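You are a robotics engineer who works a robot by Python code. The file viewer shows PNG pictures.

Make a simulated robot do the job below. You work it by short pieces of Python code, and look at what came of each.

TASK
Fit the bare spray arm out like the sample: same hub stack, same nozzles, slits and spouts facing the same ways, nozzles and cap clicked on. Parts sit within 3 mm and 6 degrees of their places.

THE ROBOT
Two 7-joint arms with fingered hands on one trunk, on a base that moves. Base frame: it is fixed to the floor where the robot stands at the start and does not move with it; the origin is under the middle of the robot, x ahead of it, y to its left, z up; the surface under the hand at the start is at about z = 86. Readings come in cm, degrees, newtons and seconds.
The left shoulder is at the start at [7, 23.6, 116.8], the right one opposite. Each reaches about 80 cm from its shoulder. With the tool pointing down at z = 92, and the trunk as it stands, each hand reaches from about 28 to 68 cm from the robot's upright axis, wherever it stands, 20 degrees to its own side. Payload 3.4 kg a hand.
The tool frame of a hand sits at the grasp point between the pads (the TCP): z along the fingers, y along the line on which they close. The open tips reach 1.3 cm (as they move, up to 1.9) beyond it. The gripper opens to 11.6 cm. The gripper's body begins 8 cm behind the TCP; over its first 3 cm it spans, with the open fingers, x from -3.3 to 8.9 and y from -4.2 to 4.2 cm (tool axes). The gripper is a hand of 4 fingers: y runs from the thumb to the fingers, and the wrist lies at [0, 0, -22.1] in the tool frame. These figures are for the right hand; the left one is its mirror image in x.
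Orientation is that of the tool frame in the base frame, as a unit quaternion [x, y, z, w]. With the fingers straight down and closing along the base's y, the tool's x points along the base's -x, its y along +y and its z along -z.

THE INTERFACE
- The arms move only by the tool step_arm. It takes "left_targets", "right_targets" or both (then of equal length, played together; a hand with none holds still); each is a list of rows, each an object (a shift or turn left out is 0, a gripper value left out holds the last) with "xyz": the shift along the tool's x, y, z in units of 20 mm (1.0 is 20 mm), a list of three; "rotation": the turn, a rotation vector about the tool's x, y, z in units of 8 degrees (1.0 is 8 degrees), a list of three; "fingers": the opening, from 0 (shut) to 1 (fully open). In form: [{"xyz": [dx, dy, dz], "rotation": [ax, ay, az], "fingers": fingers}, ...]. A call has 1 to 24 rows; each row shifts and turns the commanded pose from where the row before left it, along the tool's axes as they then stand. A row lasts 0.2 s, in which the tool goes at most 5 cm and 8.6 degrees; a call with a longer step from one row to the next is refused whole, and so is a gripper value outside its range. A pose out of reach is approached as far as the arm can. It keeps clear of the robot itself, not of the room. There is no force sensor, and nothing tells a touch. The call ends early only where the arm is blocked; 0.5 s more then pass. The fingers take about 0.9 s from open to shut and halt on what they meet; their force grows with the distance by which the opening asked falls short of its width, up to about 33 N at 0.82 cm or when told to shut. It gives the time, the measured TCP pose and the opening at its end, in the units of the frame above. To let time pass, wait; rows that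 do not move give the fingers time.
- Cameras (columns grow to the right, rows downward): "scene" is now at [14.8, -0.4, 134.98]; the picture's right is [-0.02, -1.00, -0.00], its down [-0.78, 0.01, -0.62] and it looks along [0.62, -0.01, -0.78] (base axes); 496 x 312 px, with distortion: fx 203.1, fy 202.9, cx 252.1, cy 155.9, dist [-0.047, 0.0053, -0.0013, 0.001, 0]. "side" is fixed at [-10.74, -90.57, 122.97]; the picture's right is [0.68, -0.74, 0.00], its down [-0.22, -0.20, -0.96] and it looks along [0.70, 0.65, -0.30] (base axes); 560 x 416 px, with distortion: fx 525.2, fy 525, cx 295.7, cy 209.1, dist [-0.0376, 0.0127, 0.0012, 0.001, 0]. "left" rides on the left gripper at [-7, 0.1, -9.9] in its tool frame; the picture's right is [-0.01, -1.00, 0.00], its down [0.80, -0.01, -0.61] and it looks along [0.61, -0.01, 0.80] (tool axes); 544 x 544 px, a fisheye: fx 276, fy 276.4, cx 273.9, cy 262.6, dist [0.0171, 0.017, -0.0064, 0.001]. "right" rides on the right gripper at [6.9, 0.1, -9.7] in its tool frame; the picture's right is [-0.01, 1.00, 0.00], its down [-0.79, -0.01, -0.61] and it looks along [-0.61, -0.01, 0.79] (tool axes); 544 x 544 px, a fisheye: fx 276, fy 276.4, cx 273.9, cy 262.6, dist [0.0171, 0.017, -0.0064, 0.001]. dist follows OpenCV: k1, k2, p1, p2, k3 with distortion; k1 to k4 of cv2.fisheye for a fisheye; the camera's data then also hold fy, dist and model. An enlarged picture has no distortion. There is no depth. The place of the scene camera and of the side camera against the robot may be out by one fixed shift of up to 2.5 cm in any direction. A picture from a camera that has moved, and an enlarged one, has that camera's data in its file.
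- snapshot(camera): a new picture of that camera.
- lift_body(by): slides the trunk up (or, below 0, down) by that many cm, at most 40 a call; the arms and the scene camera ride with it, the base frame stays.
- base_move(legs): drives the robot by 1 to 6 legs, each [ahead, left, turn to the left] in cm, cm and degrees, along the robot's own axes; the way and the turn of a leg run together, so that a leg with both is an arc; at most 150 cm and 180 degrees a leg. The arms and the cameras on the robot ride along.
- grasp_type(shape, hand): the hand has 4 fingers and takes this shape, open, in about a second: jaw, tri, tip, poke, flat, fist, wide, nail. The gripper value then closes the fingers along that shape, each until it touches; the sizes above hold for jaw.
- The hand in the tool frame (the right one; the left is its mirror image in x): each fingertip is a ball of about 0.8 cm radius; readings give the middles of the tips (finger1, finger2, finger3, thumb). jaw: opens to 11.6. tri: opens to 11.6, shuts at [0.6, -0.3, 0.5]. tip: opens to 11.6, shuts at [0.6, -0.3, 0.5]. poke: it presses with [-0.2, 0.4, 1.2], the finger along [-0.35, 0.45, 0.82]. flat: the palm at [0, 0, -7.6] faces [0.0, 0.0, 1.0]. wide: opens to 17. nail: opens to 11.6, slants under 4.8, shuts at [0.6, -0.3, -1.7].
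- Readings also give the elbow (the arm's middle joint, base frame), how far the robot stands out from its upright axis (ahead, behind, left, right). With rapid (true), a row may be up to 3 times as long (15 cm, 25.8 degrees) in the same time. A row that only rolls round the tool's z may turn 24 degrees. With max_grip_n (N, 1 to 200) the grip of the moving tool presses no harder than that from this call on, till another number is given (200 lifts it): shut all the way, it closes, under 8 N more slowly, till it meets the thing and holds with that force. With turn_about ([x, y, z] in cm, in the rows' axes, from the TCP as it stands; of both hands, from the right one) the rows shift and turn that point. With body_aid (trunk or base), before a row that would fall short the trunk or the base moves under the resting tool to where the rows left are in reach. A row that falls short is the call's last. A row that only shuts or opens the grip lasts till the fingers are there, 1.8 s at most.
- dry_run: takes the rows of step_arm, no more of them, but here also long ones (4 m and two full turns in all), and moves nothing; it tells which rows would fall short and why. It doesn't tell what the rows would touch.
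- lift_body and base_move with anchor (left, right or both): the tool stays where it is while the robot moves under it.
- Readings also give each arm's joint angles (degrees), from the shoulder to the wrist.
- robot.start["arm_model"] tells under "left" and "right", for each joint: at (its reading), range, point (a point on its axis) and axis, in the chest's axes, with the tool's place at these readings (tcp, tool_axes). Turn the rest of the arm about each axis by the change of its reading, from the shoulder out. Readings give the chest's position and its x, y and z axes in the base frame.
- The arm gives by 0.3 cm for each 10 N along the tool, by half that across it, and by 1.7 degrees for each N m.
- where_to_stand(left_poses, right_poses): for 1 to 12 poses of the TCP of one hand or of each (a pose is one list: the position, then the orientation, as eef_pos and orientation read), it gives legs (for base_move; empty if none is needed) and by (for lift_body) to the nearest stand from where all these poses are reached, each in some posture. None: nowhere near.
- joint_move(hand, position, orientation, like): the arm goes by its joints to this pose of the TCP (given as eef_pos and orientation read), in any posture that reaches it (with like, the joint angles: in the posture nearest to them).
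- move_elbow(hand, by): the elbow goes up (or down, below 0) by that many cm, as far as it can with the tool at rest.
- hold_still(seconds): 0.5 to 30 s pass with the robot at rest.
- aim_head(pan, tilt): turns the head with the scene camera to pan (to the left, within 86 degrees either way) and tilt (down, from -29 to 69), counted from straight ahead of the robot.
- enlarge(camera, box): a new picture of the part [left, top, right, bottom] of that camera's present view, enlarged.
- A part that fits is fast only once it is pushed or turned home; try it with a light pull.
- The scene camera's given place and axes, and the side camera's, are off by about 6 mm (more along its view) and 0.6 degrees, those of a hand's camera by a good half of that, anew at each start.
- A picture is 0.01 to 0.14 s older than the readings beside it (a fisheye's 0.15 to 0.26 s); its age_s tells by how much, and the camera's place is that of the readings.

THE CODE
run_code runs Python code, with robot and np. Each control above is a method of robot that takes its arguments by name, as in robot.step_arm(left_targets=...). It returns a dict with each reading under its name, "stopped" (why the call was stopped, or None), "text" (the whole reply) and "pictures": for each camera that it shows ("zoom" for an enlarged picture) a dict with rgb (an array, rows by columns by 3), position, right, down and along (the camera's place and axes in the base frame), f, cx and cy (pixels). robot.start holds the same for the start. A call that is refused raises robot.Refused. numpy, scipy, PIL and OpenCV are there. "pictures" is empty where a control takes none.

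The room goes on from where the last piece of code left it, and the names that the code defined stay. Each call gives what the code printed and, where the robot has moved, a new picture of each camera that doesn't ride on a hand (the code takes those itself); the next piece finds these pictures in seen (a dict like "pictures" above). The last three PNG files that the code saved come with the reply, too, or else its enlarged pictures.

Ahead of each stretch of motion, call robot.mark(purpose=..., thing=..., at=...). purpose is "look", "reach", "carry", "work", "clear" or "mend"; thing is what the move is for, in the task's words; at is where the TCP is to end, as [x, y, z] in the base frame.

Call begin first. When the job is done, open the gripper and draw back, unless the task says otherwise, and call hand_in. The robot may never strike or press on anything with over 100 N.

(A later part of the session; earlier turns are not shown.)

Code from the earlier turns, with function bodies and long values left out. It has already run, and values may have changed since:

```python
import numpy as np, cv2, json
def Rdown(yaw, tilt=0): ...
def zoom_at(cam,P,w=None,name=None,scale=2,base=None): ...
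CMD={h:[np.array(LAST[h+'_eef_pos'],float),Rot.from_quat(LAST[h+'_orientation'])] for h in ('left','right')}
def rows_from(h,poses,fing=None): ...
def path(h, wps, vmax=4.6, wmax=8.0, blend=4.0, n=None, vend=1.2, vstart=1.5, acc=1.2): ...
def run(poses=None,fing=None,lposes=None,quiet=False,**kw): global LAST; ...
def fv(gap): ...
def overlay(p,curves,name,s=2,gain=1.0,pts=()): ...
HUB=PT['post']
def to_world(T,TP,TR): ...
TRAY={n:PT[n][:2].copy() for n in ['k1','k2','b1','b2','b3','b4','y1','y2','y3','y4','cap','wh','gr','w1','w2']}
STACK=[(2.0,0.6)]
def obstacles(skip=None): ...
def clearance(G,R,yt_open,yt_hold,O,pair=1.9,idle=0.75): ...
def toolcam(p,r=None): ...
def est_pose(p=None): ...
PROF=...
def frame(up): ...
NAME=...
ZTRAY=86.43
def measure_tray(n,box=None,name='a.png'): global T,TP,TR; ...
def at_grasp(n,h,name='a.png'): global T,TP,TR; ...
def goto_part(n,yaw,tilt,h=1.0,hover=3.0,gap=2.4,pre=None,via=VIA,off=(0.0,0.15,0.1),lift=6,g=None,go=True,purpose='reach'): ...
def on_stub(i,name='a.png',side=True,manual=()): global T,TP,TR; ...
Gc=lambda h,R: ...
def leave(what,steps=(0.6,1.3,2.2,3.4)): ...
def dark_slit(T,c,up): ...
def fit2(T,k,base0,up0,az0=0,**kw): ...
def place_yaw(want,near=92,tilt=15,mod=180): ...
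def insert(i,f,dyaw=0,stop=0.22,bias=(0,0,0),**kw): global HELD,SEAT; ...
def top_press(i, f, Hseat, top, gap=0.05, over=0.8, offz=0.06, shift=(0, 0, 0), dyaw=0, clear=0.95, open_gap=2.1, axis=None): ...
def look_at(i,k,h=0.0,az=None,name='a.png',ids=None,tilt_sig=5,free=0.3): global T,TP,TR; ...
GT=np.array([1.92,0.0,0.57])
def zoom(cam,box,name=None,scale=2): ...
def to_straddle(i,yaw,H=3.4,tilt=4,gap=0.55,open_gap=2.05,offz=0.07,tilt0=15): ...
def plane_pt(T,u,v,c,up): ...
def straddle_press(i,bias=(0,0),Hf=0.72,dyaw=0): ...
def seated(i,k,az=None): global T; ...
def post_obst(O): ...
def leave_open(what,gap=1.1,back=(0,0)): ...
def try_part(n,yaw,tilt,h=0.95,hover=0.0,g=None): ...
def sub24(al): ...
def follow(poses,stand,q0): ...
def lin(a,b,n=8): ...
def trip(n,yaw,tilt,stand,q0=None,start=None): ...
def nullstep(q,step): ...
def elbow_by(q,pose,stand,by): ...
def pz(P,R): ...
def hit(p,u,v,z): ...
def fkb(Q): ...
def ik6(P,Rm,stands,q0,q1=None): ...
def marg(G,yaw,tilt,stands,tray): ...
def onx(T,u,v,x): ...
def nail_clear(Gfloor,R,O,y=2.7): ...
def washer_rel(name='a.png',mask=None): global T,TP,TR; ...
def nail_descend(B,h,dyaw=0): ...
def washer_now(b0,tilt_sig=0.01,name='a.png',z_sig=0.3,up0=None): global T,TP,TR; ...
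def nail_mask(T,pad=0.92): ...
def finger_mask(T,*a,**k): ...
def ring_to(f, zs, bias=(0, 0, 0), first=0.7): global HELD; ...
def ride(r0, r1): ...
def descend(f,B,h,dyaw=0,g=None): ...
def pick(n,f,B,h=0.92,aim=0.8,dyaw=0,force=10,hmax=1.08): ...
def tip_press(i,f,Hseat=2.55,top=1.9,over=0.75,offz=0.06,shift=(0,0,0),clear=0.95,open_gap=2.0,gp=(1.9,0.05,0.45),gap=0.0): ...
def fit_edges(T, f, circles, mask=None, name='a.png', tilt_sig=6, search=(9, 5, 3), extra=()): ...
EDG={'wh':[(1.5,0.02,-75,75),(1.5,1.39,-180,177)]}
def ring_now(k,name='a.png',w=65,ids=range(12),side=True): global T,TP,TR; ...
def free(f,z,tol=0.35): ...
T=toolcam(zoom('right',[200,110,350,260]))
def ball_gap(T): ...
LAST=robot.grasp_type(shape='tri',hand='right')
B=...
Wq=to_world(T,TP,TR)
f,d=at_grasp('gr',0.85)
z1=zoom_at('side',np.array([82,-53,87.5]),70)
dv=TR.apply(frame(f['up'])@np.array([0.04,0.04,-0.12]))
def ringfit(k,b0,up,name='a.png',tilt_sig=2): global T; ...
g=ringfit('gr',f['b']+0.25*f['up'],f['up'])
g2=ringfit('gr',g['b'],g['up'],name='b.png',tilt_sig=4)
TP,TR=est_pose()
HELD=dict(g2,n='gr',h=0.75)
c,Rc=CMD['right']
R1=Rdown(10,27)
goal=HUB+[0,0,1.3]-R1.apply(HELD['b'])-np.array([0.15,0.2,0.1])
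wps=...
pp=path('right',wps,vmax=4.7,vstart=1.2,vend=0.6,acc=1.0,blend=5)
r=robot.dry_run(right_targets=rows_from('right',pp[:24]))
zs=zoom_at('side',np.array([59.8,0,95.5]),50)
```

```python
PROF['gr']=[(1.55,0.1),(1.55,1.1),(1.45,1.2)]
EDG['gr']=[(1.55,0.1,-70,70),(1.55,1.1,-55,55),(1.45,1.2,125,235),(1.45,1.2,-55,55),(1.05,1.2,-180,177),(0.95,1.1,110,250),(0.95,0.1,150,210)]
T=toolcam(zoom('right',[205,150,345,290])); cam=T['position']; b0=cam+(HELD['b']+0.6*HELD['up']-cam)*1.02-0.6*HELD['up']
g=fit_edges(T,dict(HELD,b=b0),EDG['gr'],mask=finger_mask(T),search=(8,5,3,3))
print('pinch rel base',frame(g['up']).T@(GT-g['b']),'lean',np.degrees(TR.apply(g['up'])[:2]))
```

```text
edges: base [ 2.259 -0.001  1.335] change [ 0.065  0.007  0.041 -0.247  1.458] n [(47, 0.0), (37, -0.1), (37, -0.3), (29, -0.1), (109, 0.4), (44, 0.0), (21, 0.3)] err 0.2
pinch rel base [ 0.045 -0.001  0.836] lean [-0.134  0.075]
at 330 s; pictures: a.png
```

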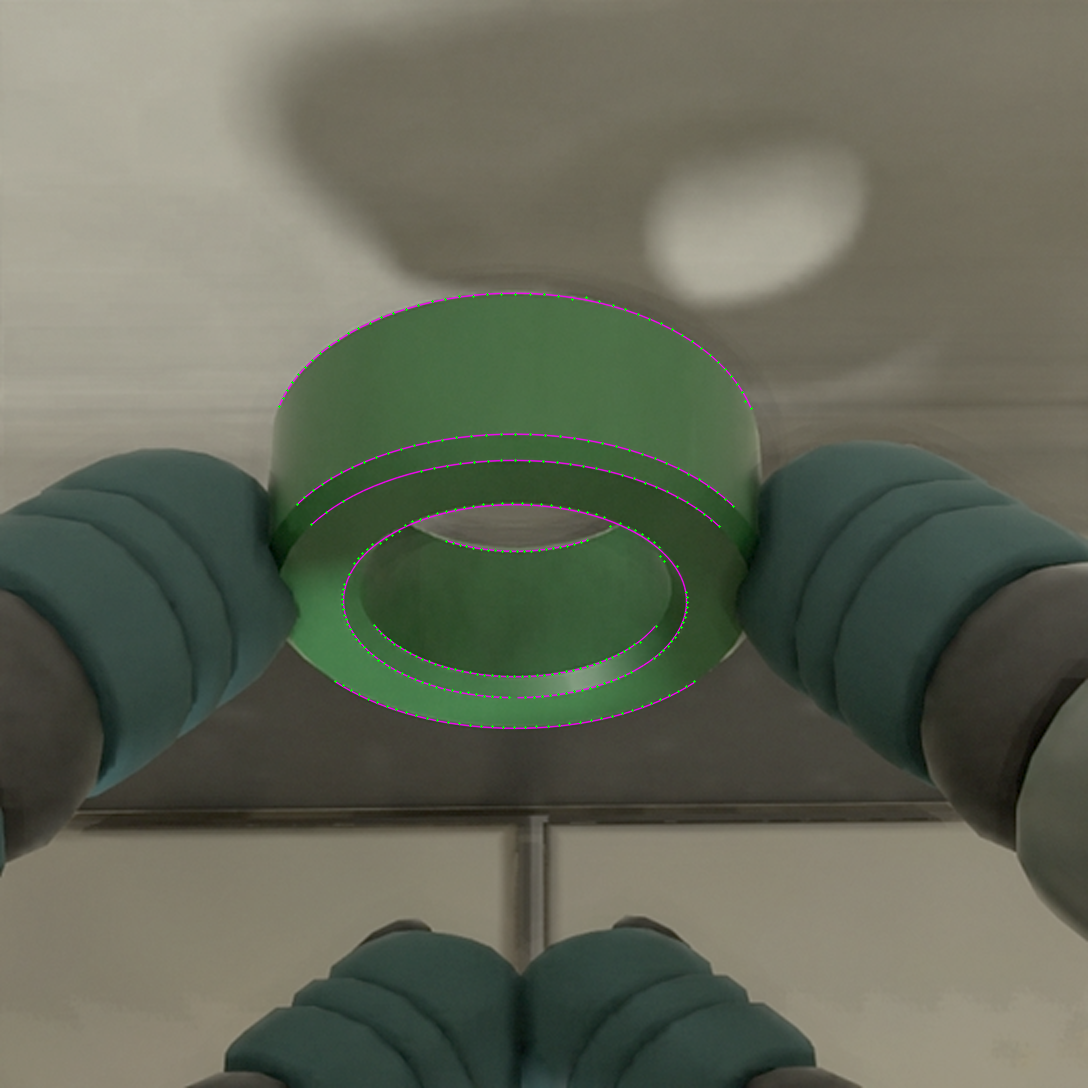

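```python
HELD=dict(g,n='gr',h=0.84); c,Rc=CMD['right']
goal=HUB+[0,0,1.3]-R1.apply(HELD['b'])-np.array([0.15,0.2,0.1])
wps=[(c+[-3,2.5,2.5],Rc),(np.array([58.5,-24,98.5]),Rdown(4,27)),(np.array([48.0,2,99]),Rdown(8,27)),(goal+[0,-1.5,1.8],R1),(goal,R1)]
pp=path('right',wps,vmax=4.6,vstart=1.2,vend=0.6,acc=1.0,blend=5); print(len(pp))
robot.mark(purpose='carry',thing='green ring',at=[float(x) for x in goal])
run(pp)
f=ring_now('gr'); print(f['b'])
```

```text
22
t 334.8 stopped None pos [45.18, 17.65, 95.75] err [-0.13  0.32  0.03] yaw,lean (np.float64(10.21), array([25.88,  4.42])) gap 1.8 q [77.8, -1.6, -86.5, 76.0, 50.5, -96.4, 10.8] elbow [44.14, -13.31, 115.9] chest z 121.6
  tips [[1.93, 2.06, 0.53], [-1.83, 0.65, 0.41], [-2.0, -0.63, 0.24], [1.89, -2.04, 0.54]]
marks [(0, 0.8, 0.33), (1, 0.89, 0.32), (2, 0.9, 0.32), (3, 0.93, 0.3), (4, 0.94, 0.28), (5, 0.96, 0.26)] used [(1, 0.002), (2, 0.002), (3, 0.001), (4, 0.001), (5, 0.002)] dpose [ 0.124  0.08   0.032  0.039 -0.001  0.462]
edges: base [2.26  0.004 1.349] change [-0.005 -0.005 -0.012  0.545 -0.355] n [(47, -0.0), (19, -0.2), (37, -0.3), (21, -0.2), (94, 0.3), (12, 0.2), (21, 0.1)] err 0.29
base - post top [-0.051  0.188  1.31 ] lean [-0.044  0.559] TP-CMD [0.087 0.376 0.128]
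[2.26  0.004 1.349]
at 335 s; pictures: scene, side, a.png, b.png
```

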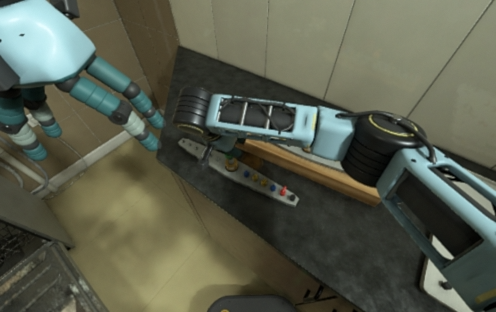

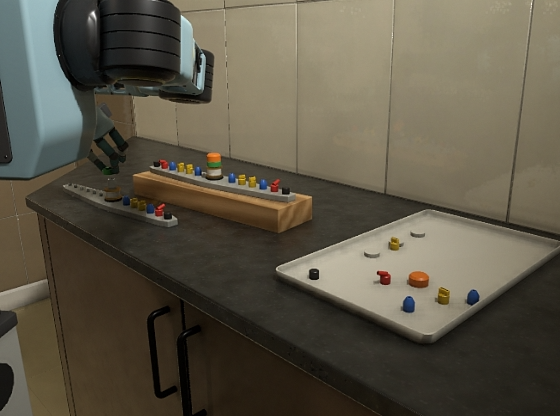

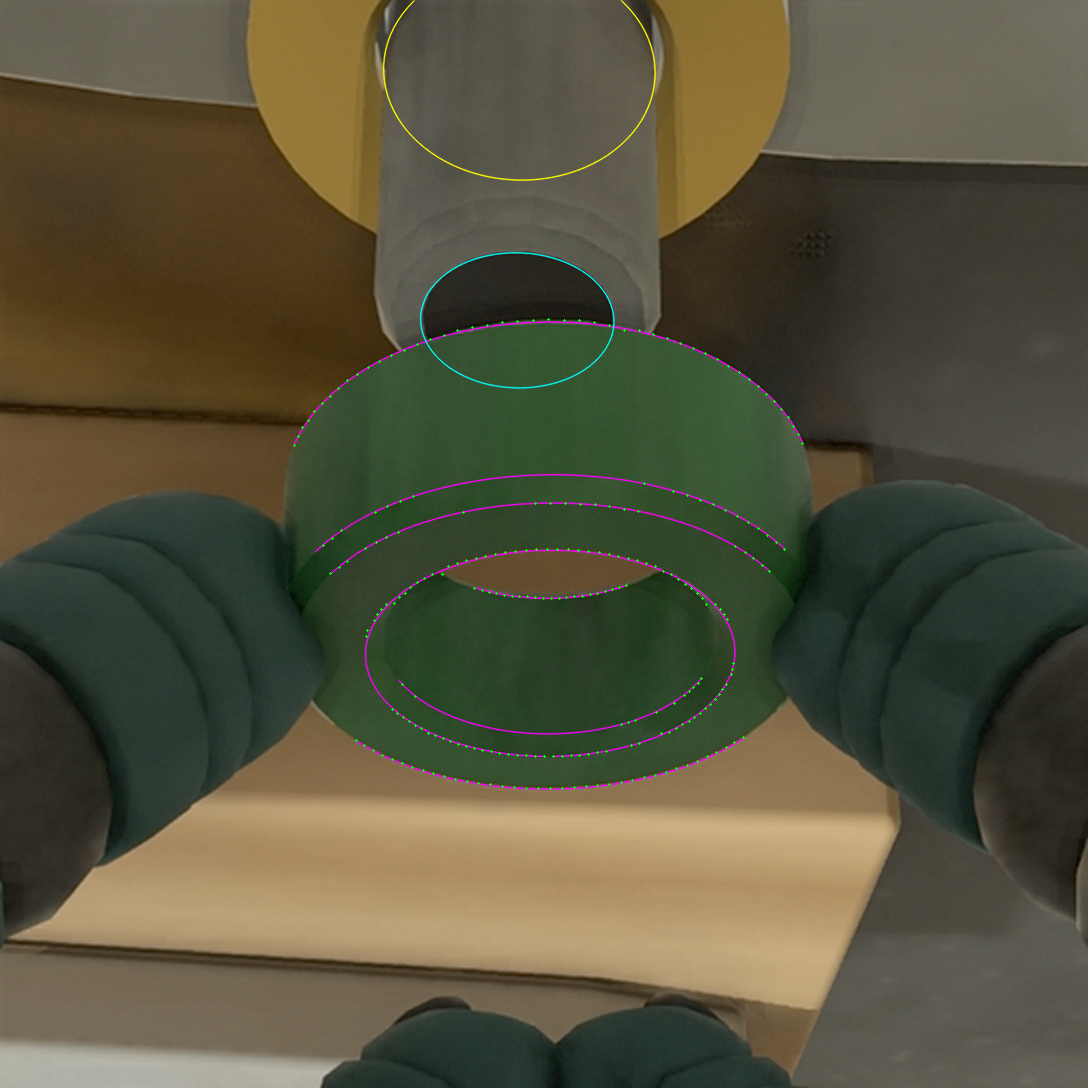

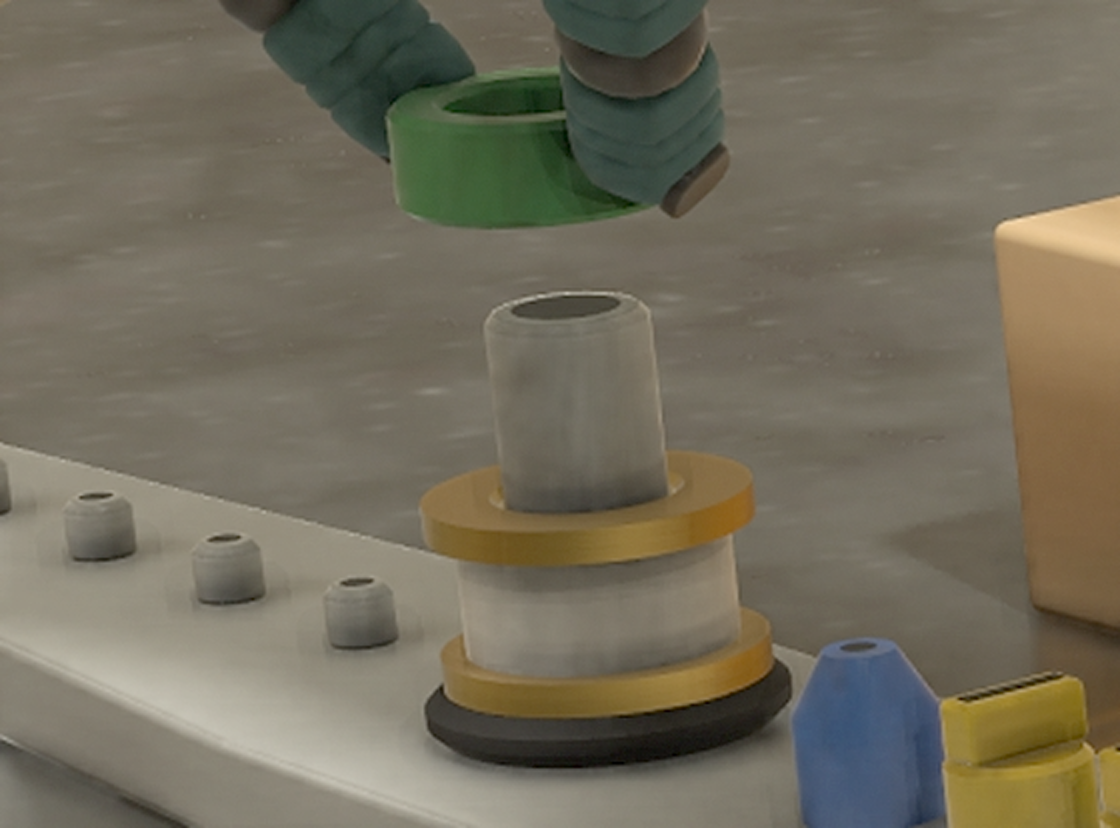

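```python
robot.mark(purpose='work',thing='green ring, threaded on the post',at=[float(x) for x in CMD['right'][0]-[0,0,3.3]])
ring_to(f,[0.8,0.4,0.1,-0.2,-0.5],bias=(-0.03,0.06,0))
f=ring_now('gr',side=False); print(f['b'])
if free(f,-0.5):
    ring_to(f,[-0.85,-1.3,-1.7,-1.95,-2.05])
    f=ring_now('gr',name='c.png'); print(f['b'])
```

```text
t 337.1 stopped None pos [45.27, 17.42, 93.92] err [-0.06  0.22  0.01] yaw,lean (np.float64(10.43), array([25.76,  4.58])) gap 1.76 q [75.9, -1.1, -87.7, 76.2, 49.1, -94.8, 11.4] elbow [44.34, -13.7, 114.84] chest z 121.6
  tips [[1.87, 2.16, 0.4], [-1.88, 0.62, 0.45], [-1.93, -0.56, 0.41], [1.89, -2.04, 0.54]]
marks [(1, 0.89, 0.3), (2, 0.91, 0.32), (3, 0.92, 0.27), (4, 0.94, 0.26), (5, 0.96, 0.24), (6, 'b', 0.61)] used [(1, 0.001), (2, 0.003), (3, 0.004), (4, 0.002), (5, 0.001), (6, 0.006)] dpose [ 0.095  0.046 -0.071  0.145  0.006  0.089]
edges: base [2.224 0.041 1.4  ] change [-0.055 -0.038 -0.029 -1.554  1.655] n [(47, -0.0), (29, -0.1), (37, -0.3), (18, -0.1), (81, 0.3), (45, 0.2), (0, None)] err 0.25
base - post top [-0.008 -0.054 -0.664] lean [-1.332 -1.035] TP-CMD [ 0.063  0.236 -0.01 ]
[2.224 0.041 1.4  ]
t 338.5 stopped None pos [45.28, 17.43, 92.59] err [-0.06  0.17  0.07] yaw,lean (np.float64(10.46), array([25.77,  4.47])) gap 1.76 q [74.8, -1.4, -88.6, 75.1, 48.2, -93.5, 11.5] elbow [44.42, -13.66, 114.43] chest z 121.6
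  tips [[1.87, 2.16, 0.4], [-1.88, 0.62, 0.45], [-1.93, -0.56, 0.41], [1.89, -2.04, 0.54]]
marks [(1, 0.88, 0.29), (2, 0.93, 0.3), (3, 0.93, 0.28), (4, 0.95, 0.28), (5, 0.96, 0.26), (6, 'b', 0.56), (7, 'y', 0.34)] used [(1, 0.006), (2, 0.007), (3, 0.003), (4, 0.001), (5, 0.003), (6, 0.005), (7, 0.011)] dpose [ 0.106  0.069 -0.017  0.243  0.011  0.104]
edges: base [2.251 0.032 1.392] change [ 0.028  0.009 -0.005  0.376 -1.414] n [(47, -0.0), (23, -0.1), (14, -0.1), (27, -0.1), (72, 0.4), (13, 0.1), (2, -1.6)] err 0.29
base - post top [ 0.012 -0.061 -1.909] lean [-0.056 -0.309] TP-CMD [0.099 0.19  0.138]
[2.251 0.032 1.392]
at 339 s; pictures: scene, side, a.png, c.png, b.png
```

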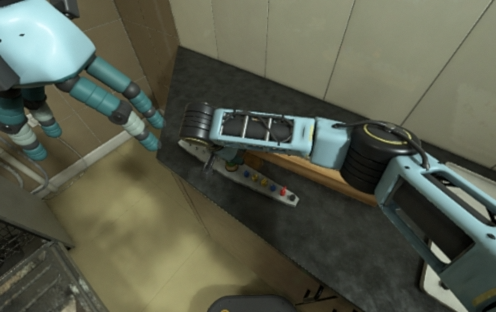

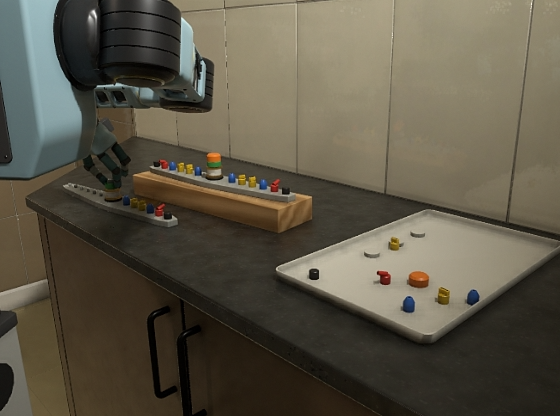

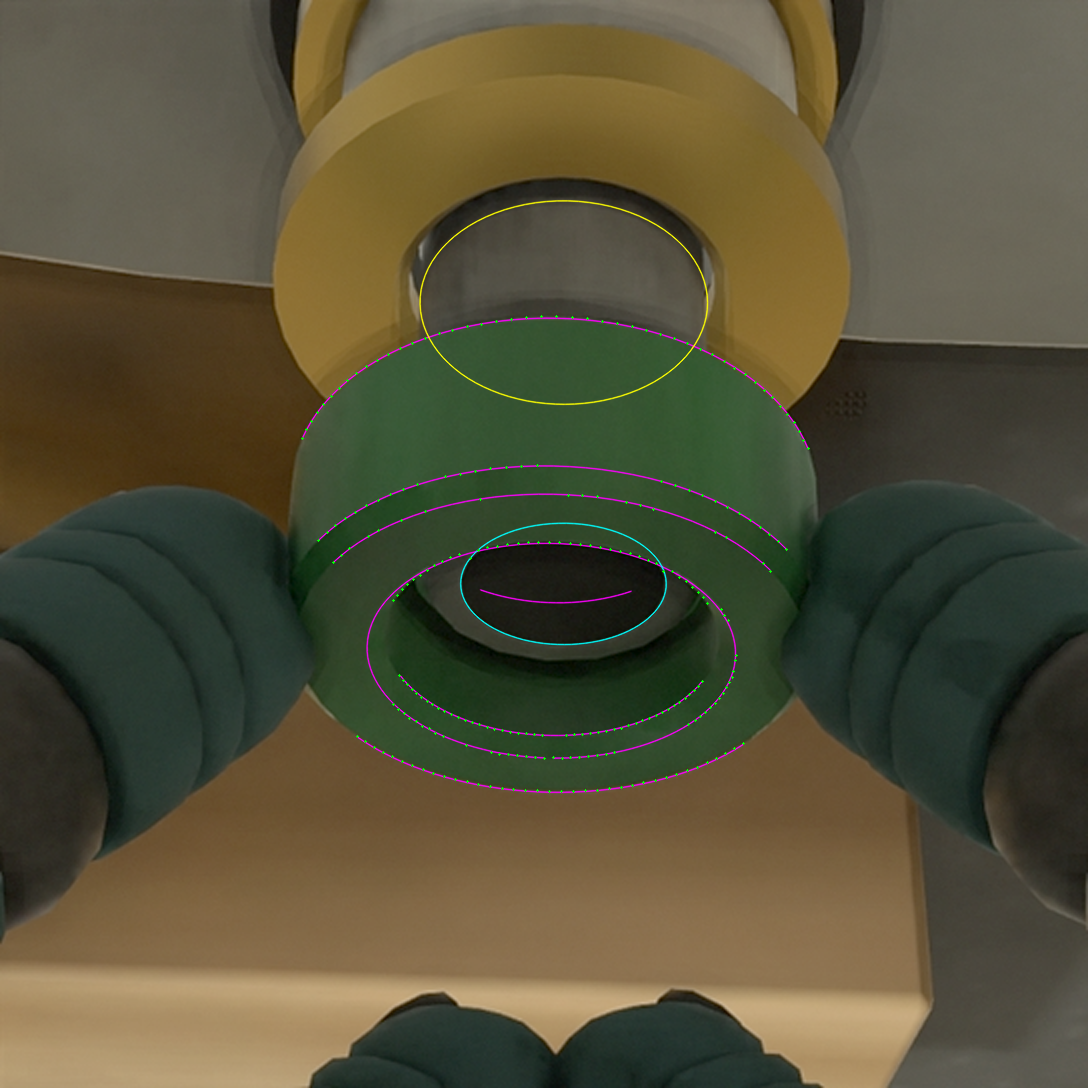

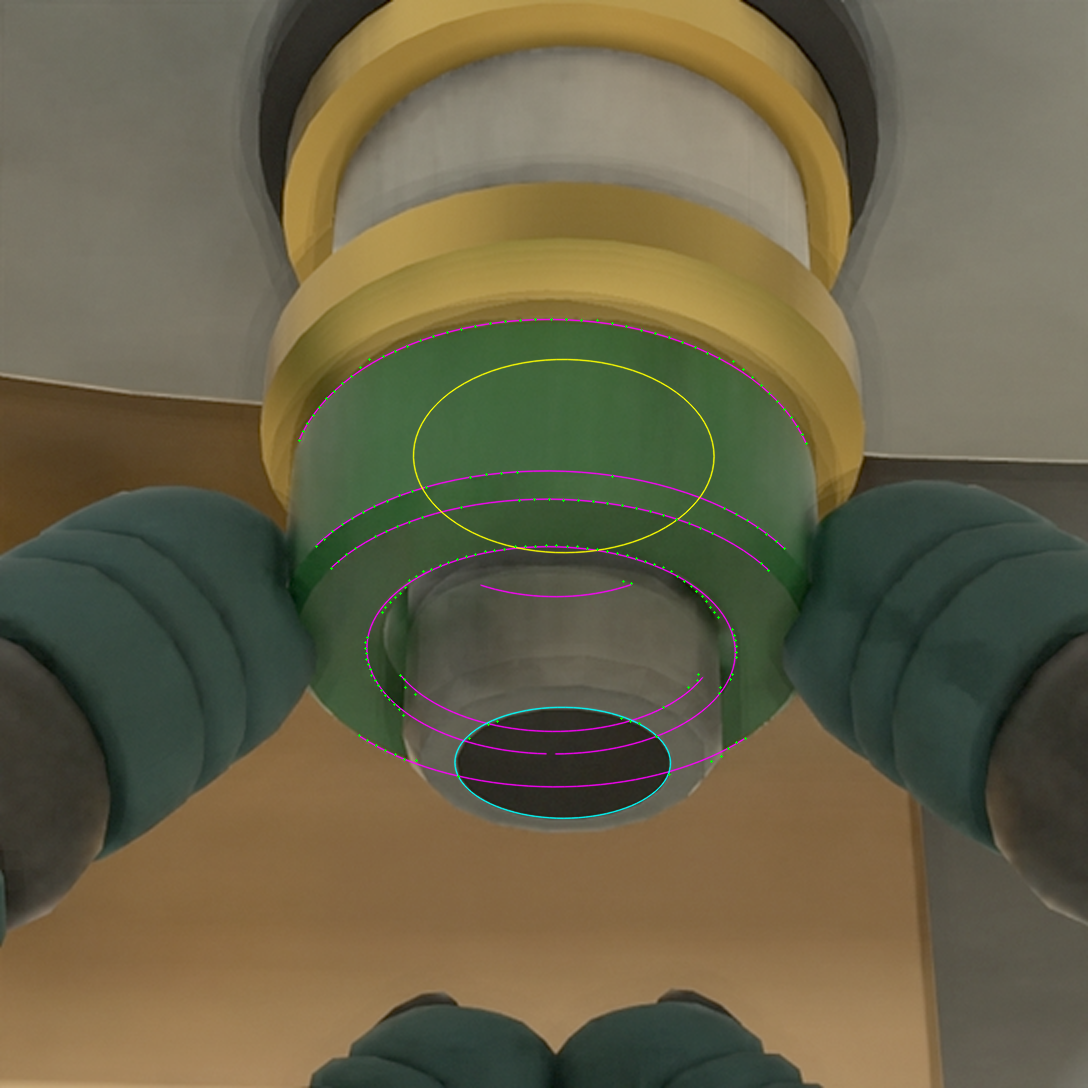

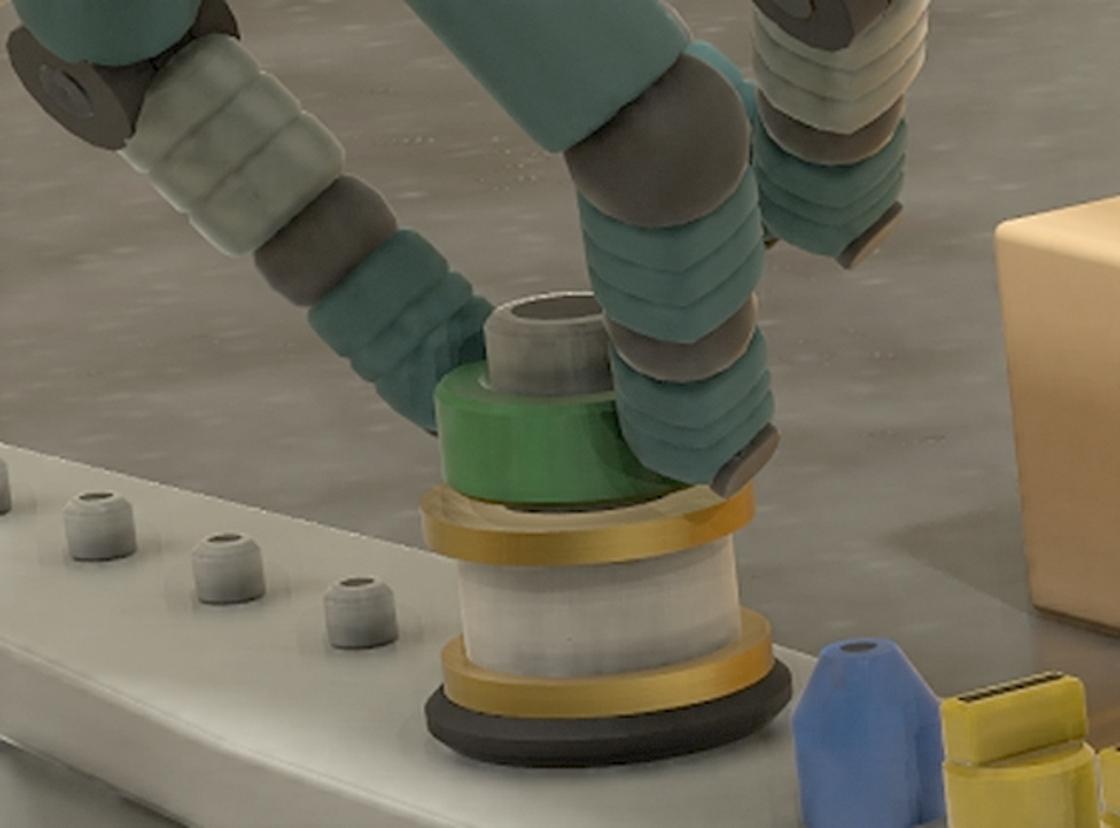

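```python
STACK.append((1.55,1.2)); del TRAY['gr']
O=obstacles('cap')
for tilt in (6,12): print(tilt,[(yaw,clearance([*TRAY['cap'],ZTRAY+0.85],Rdown(yaw,tilt),2.7,2.15,O)) for yaw in range(-60,61,10)])
c,Rc=CMD['right']; c0=c+[0,0.05,-0.2]
robot.mark(purpose='clear',thing='green ring',at=[float(x) for x in c+[0,0,3.5]])
pre=([(c0,Rc),(c0,Rc),(c0+[0,0,0.15],Rc),(c0+[0,0,0.9],Rc),(c0+[0,0,2.0],Rc),(c0+[0,0,3.3],Rc)],[None,fv(3.8),None,None,None,None])
print(goto_part('cap',-10,8,h=0.85,hover=3.0,gap=3.8,pre=pre,lift=3,off=(0.1,0.2,0.1),go=False))
```

```text
6 [(-60, (0.61, 'y1')), (-50, (1.34, 'y1')), (-40, (1.28, 'y1')), (-30, (0.99, 'y1')), (-20, (0.99, 'y1')), (-10, (1.29, 'y1')), (0, (1.5, 'r1')), (10, (1.0, 'r1')), (20, (0.57, 'r1')), (30, (0.32, 'r1')), (40, (0.26, 'r1')), (50, (0.44, 'r1')), (60, (0.8, 'r1'))]
12 [(-60, (0.75, 'y1')), (-50, (1.41, 'y1')), (-40, (1.41, 'y1')), (-30, (1.02, 'y1')), (-20, (0.91, 'y1')), (-10, (1.12, 'y1')), (0, (1.4, 'r1')), (10, (0.89, 'r1')), (20, (0.49, 'r1')), (30, (0.28, 'r1')), (40, (0.27, 'r1')), (50, (0.47, 'r1')), (60, (0.85, 'r1'))]
ok 21
True
at 339 s; pictures: scene, side
```

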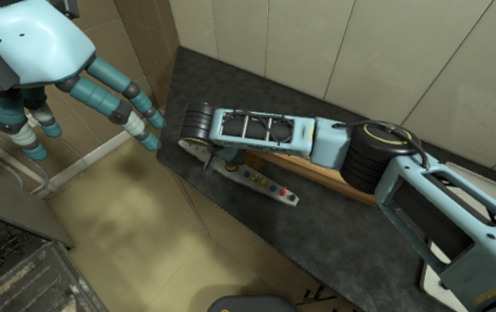

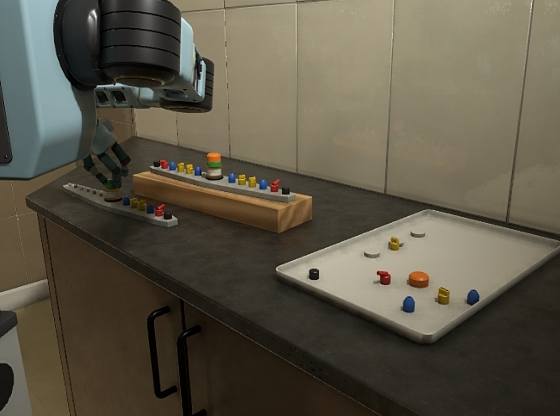

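```python
PROF['cap']=[(1.5,0.01),(1.5,1.2),(1.2,1.5)]
EDG['cap']=[(1.5,0.0,-65,65),(1.5,1.2,-60,60),(1.5,1.2,125,235),(1.2,1.5,-180,177)]
ok=goto_part('cap',0,6,h=0.85,hover=3.0,gap=3.8,pre=pre,lift=3,off=(0.1,0.2,0.1))
if ok:
    f,B=measure_tray('cap')
    g=fit_edges(T,f,EDG['cap'],mask=finger_mask(T),name='b.png',tilt_sig=0.3); print(TP+TR.apply(g['b']))
z1=zoom_at('side',HUB-[0,0,2],56); overlay(z1,[],'c.png',gain=1.6)
```

```text
t 346.4 stopped None pos [56.09, -55.02, 91.26] err [0.15 0.2  0.31] yaw,lean (np.float64(-0.11), array([ 5.95, -0.12])) gap 3.83 q [69.3, 129.3, -97.3, 110.1, 92.9, -57.8, -74.7] elbow [26.44, -58.93, 126.67] chest z 121.51
  tips [[1.88, 2.73, 0.53], [-1.91, 2.57, 0.49], [-1.87, -2.77, 0.42], [1.89, -2.81, 0.51]]
cap base [2.293 0.112 4.545] shift [-0.125 -0.117  0.053] tilt [0. 0.] az -179.9 n 136 med|e| 0.1
cap at [ 54.316 -54.901  86.483] az 0.0 TP-CMD [0.184 0.214 0.294]
edges: base [2.286 0.109 4.556] change [-0.008  0.003 -0.011  0.08   0.064] n [(43, -0.0), (41, 0.0), (37, -0.0), (97, 0.0)] err 0.08
[ 54.324 -54.904  86.472]
at 346 s; pictures: scene, side, a.png, b.png, c.png
```

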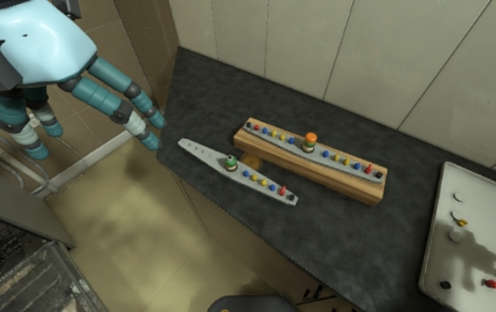

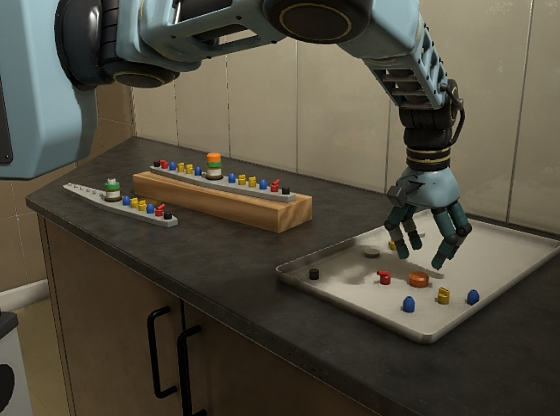

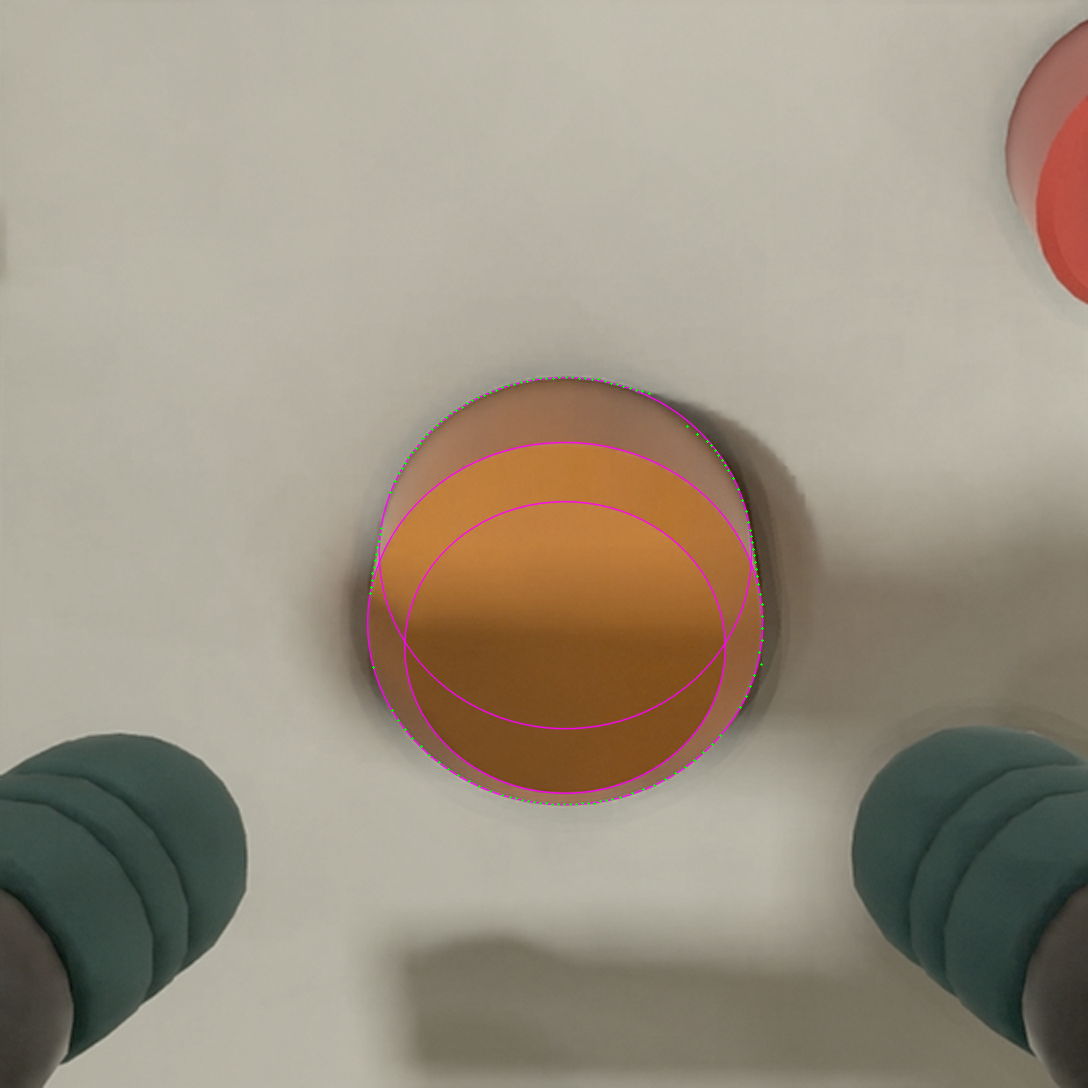

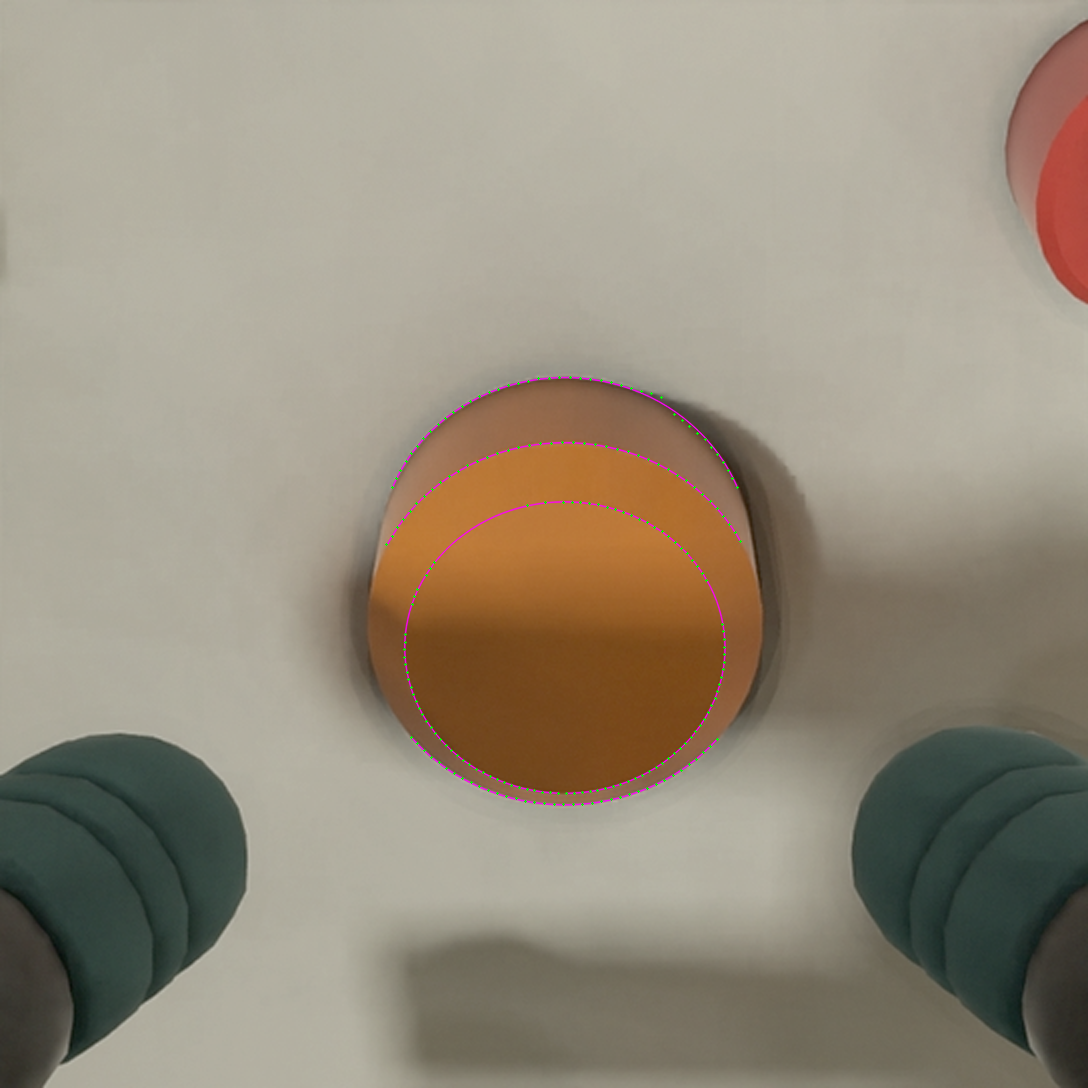

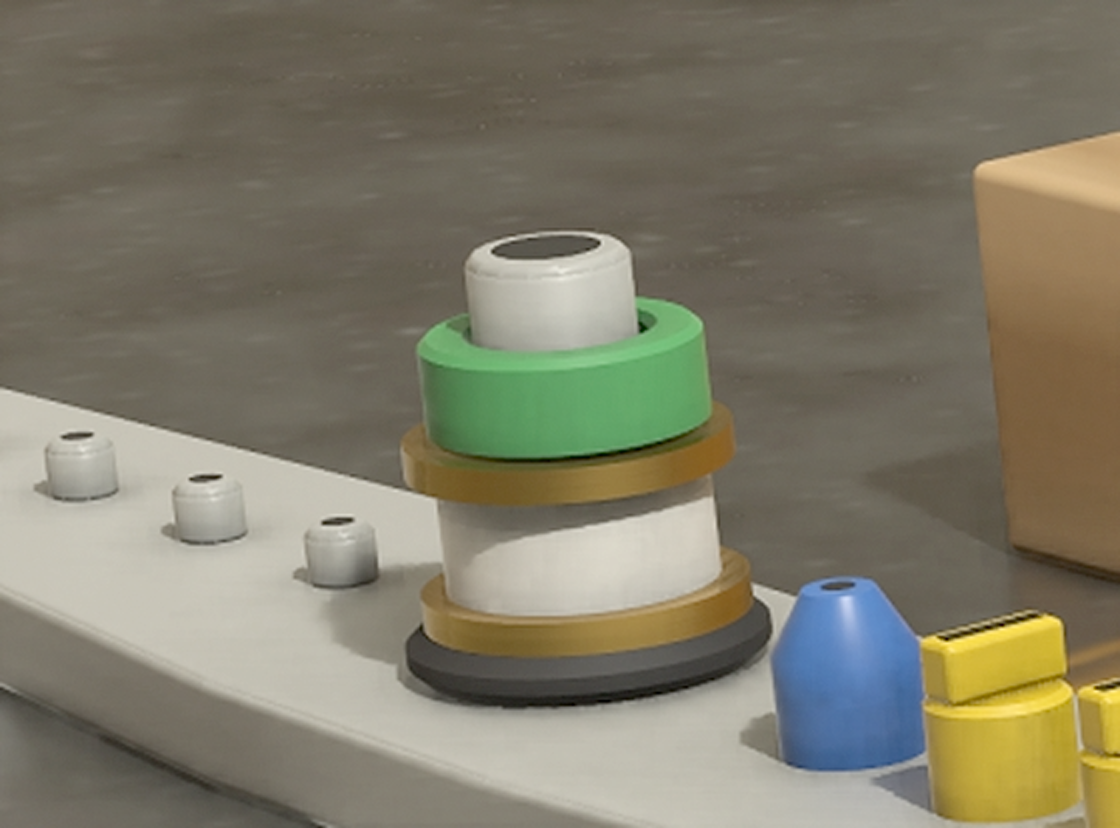

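```python
B=TP+TR.apply(g['b']); descend(g,B,0.84)
f,d=at_grasp('cap',0.84)
if f['err']<0.6 and np.abs(d[:2]).max()<0.3 and abs(d[2]-0.84)<0.3:
    c,Rc=CMD['right']; dv=np.array([-d[0],-d[1],min(0,0.86-d[2])])
    if abs(d[0])>0.06 or abs(d[1])>0.12 or d[2]>0.93: c=c+TR.apply(frame(f['up'])@dv); run([(c,Rc)],quiet=True)
    else: dv=dv*0
    run([(c,Rc)]*4,[0.0,None,None,None],max_grip_n=10)
    T=toolcam(zoom('right',[205,150,345,290])); g=fit_edges(T,dict(f,b=f['b']-frame(f['up'])@dv+0.1*f['up']),EDG['cap'],mask=finger_mask(T),name='b.png',search=(12,6,3))
    robot.mark(purpose='carry',thing='orange cap',at=[float(x) for x in c+[0,0,3]])
    run([(c+[0,0,z],Rc) for z in(0.25,0.75,1.6,2.6,3.2)])
    T=toolcam(zoom('right',[205,150,345,290])); g2=fit_edges(T,g,EDG['cap'],mask=finger_mask(T),name='c.png',search=(12,6,3))
    TP,TR=est_pose(); print('pinch rel base',frame(g2['up']).T@(GT-g2['b']),'lean',np.degrees(TR.apply(g2['up'])[:2]))
```

```text
t 347.8 stopped None pos [56.08, -54.9, 88.12] err [0.09 0.22 0.34] yaw,lean (np.float64(-0.22), array([ 5.83, -0.13])) gap 3.83 q [69.0, 125.9, -102.4, 107.8, 91.4, -52.5, -73.6] elbow [27.99, -59.16, 125.9] chest z 121.51
  tips [[1.88, 2.73, 0.53], [-1.91, 2.57, 0.49], [-1.87, -2.77, 0.42], [1.89, -2.81, 0.51]]
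cap base [ 2.011 -0.006  1.651] shift [-0.02   0.008 -0.245] tilt [-0.  0.] az -179.8 n 194 med|e| 0.11
pinch rel. base [ 0.02  -0.008  1.085] az 0.0
t 350.0 stopped None pos [56.09, -54.92, 88.11] err [0.08 0.21 0.55] yaw,lean (np.float64(-0.1), array([ 5.72, -0.23])) gap 2.04 q [68.9, 125.6, -102.4, 107.6, 91.4, -52.6, -73.6] elbow [28.08, -58.85, 125.76] chest z 121.51
  tips [[1.95, 2.24, 0.48], [-1.87, 0.9, 0.45], [-1.89, -1.33, 0.42], [1.91, -2.1, 0.5]]
edges: base [1.981 0.098 1.359] change [-0.02  -0.097 -0.031 -0.071  0.105] n [(43, -0.1), (41, 0.0), (36, -0.1), (91, 0.0)] err 0.1
t 351.5 stopped None pos [56.09, -55.01, 90.86] err [0.08 0.12 0.1 ] yaw,lean (np.float64(0.01), array([ 5.95, -0.23])) gap 1.88 q [68.3, 128.8, -97.3, 109.9, 93.2, -56.9, -74.6] elbow [26.55, -58.87, 126.85] chest z 121.62
  tips [[1.81, 2.08, 0.38], [-1.92, 0.32, 0.27], [-1.92, -0.94, 0.3], [1.92, -1.86, 0.37]]
edges: base [1.986 0.102 1.274] change [ 0.014 -0.004  0.084  0.94  -0.254] n [(44, -0.0), (38, -0.0), (34, -0.0), (89, -0.0)] err 0.09
pinch rel base [0.008 0.111 0.706] lean [0.106 1.019]
at 351 s; pictures: scene, side, a.png, b.png, c.png
```

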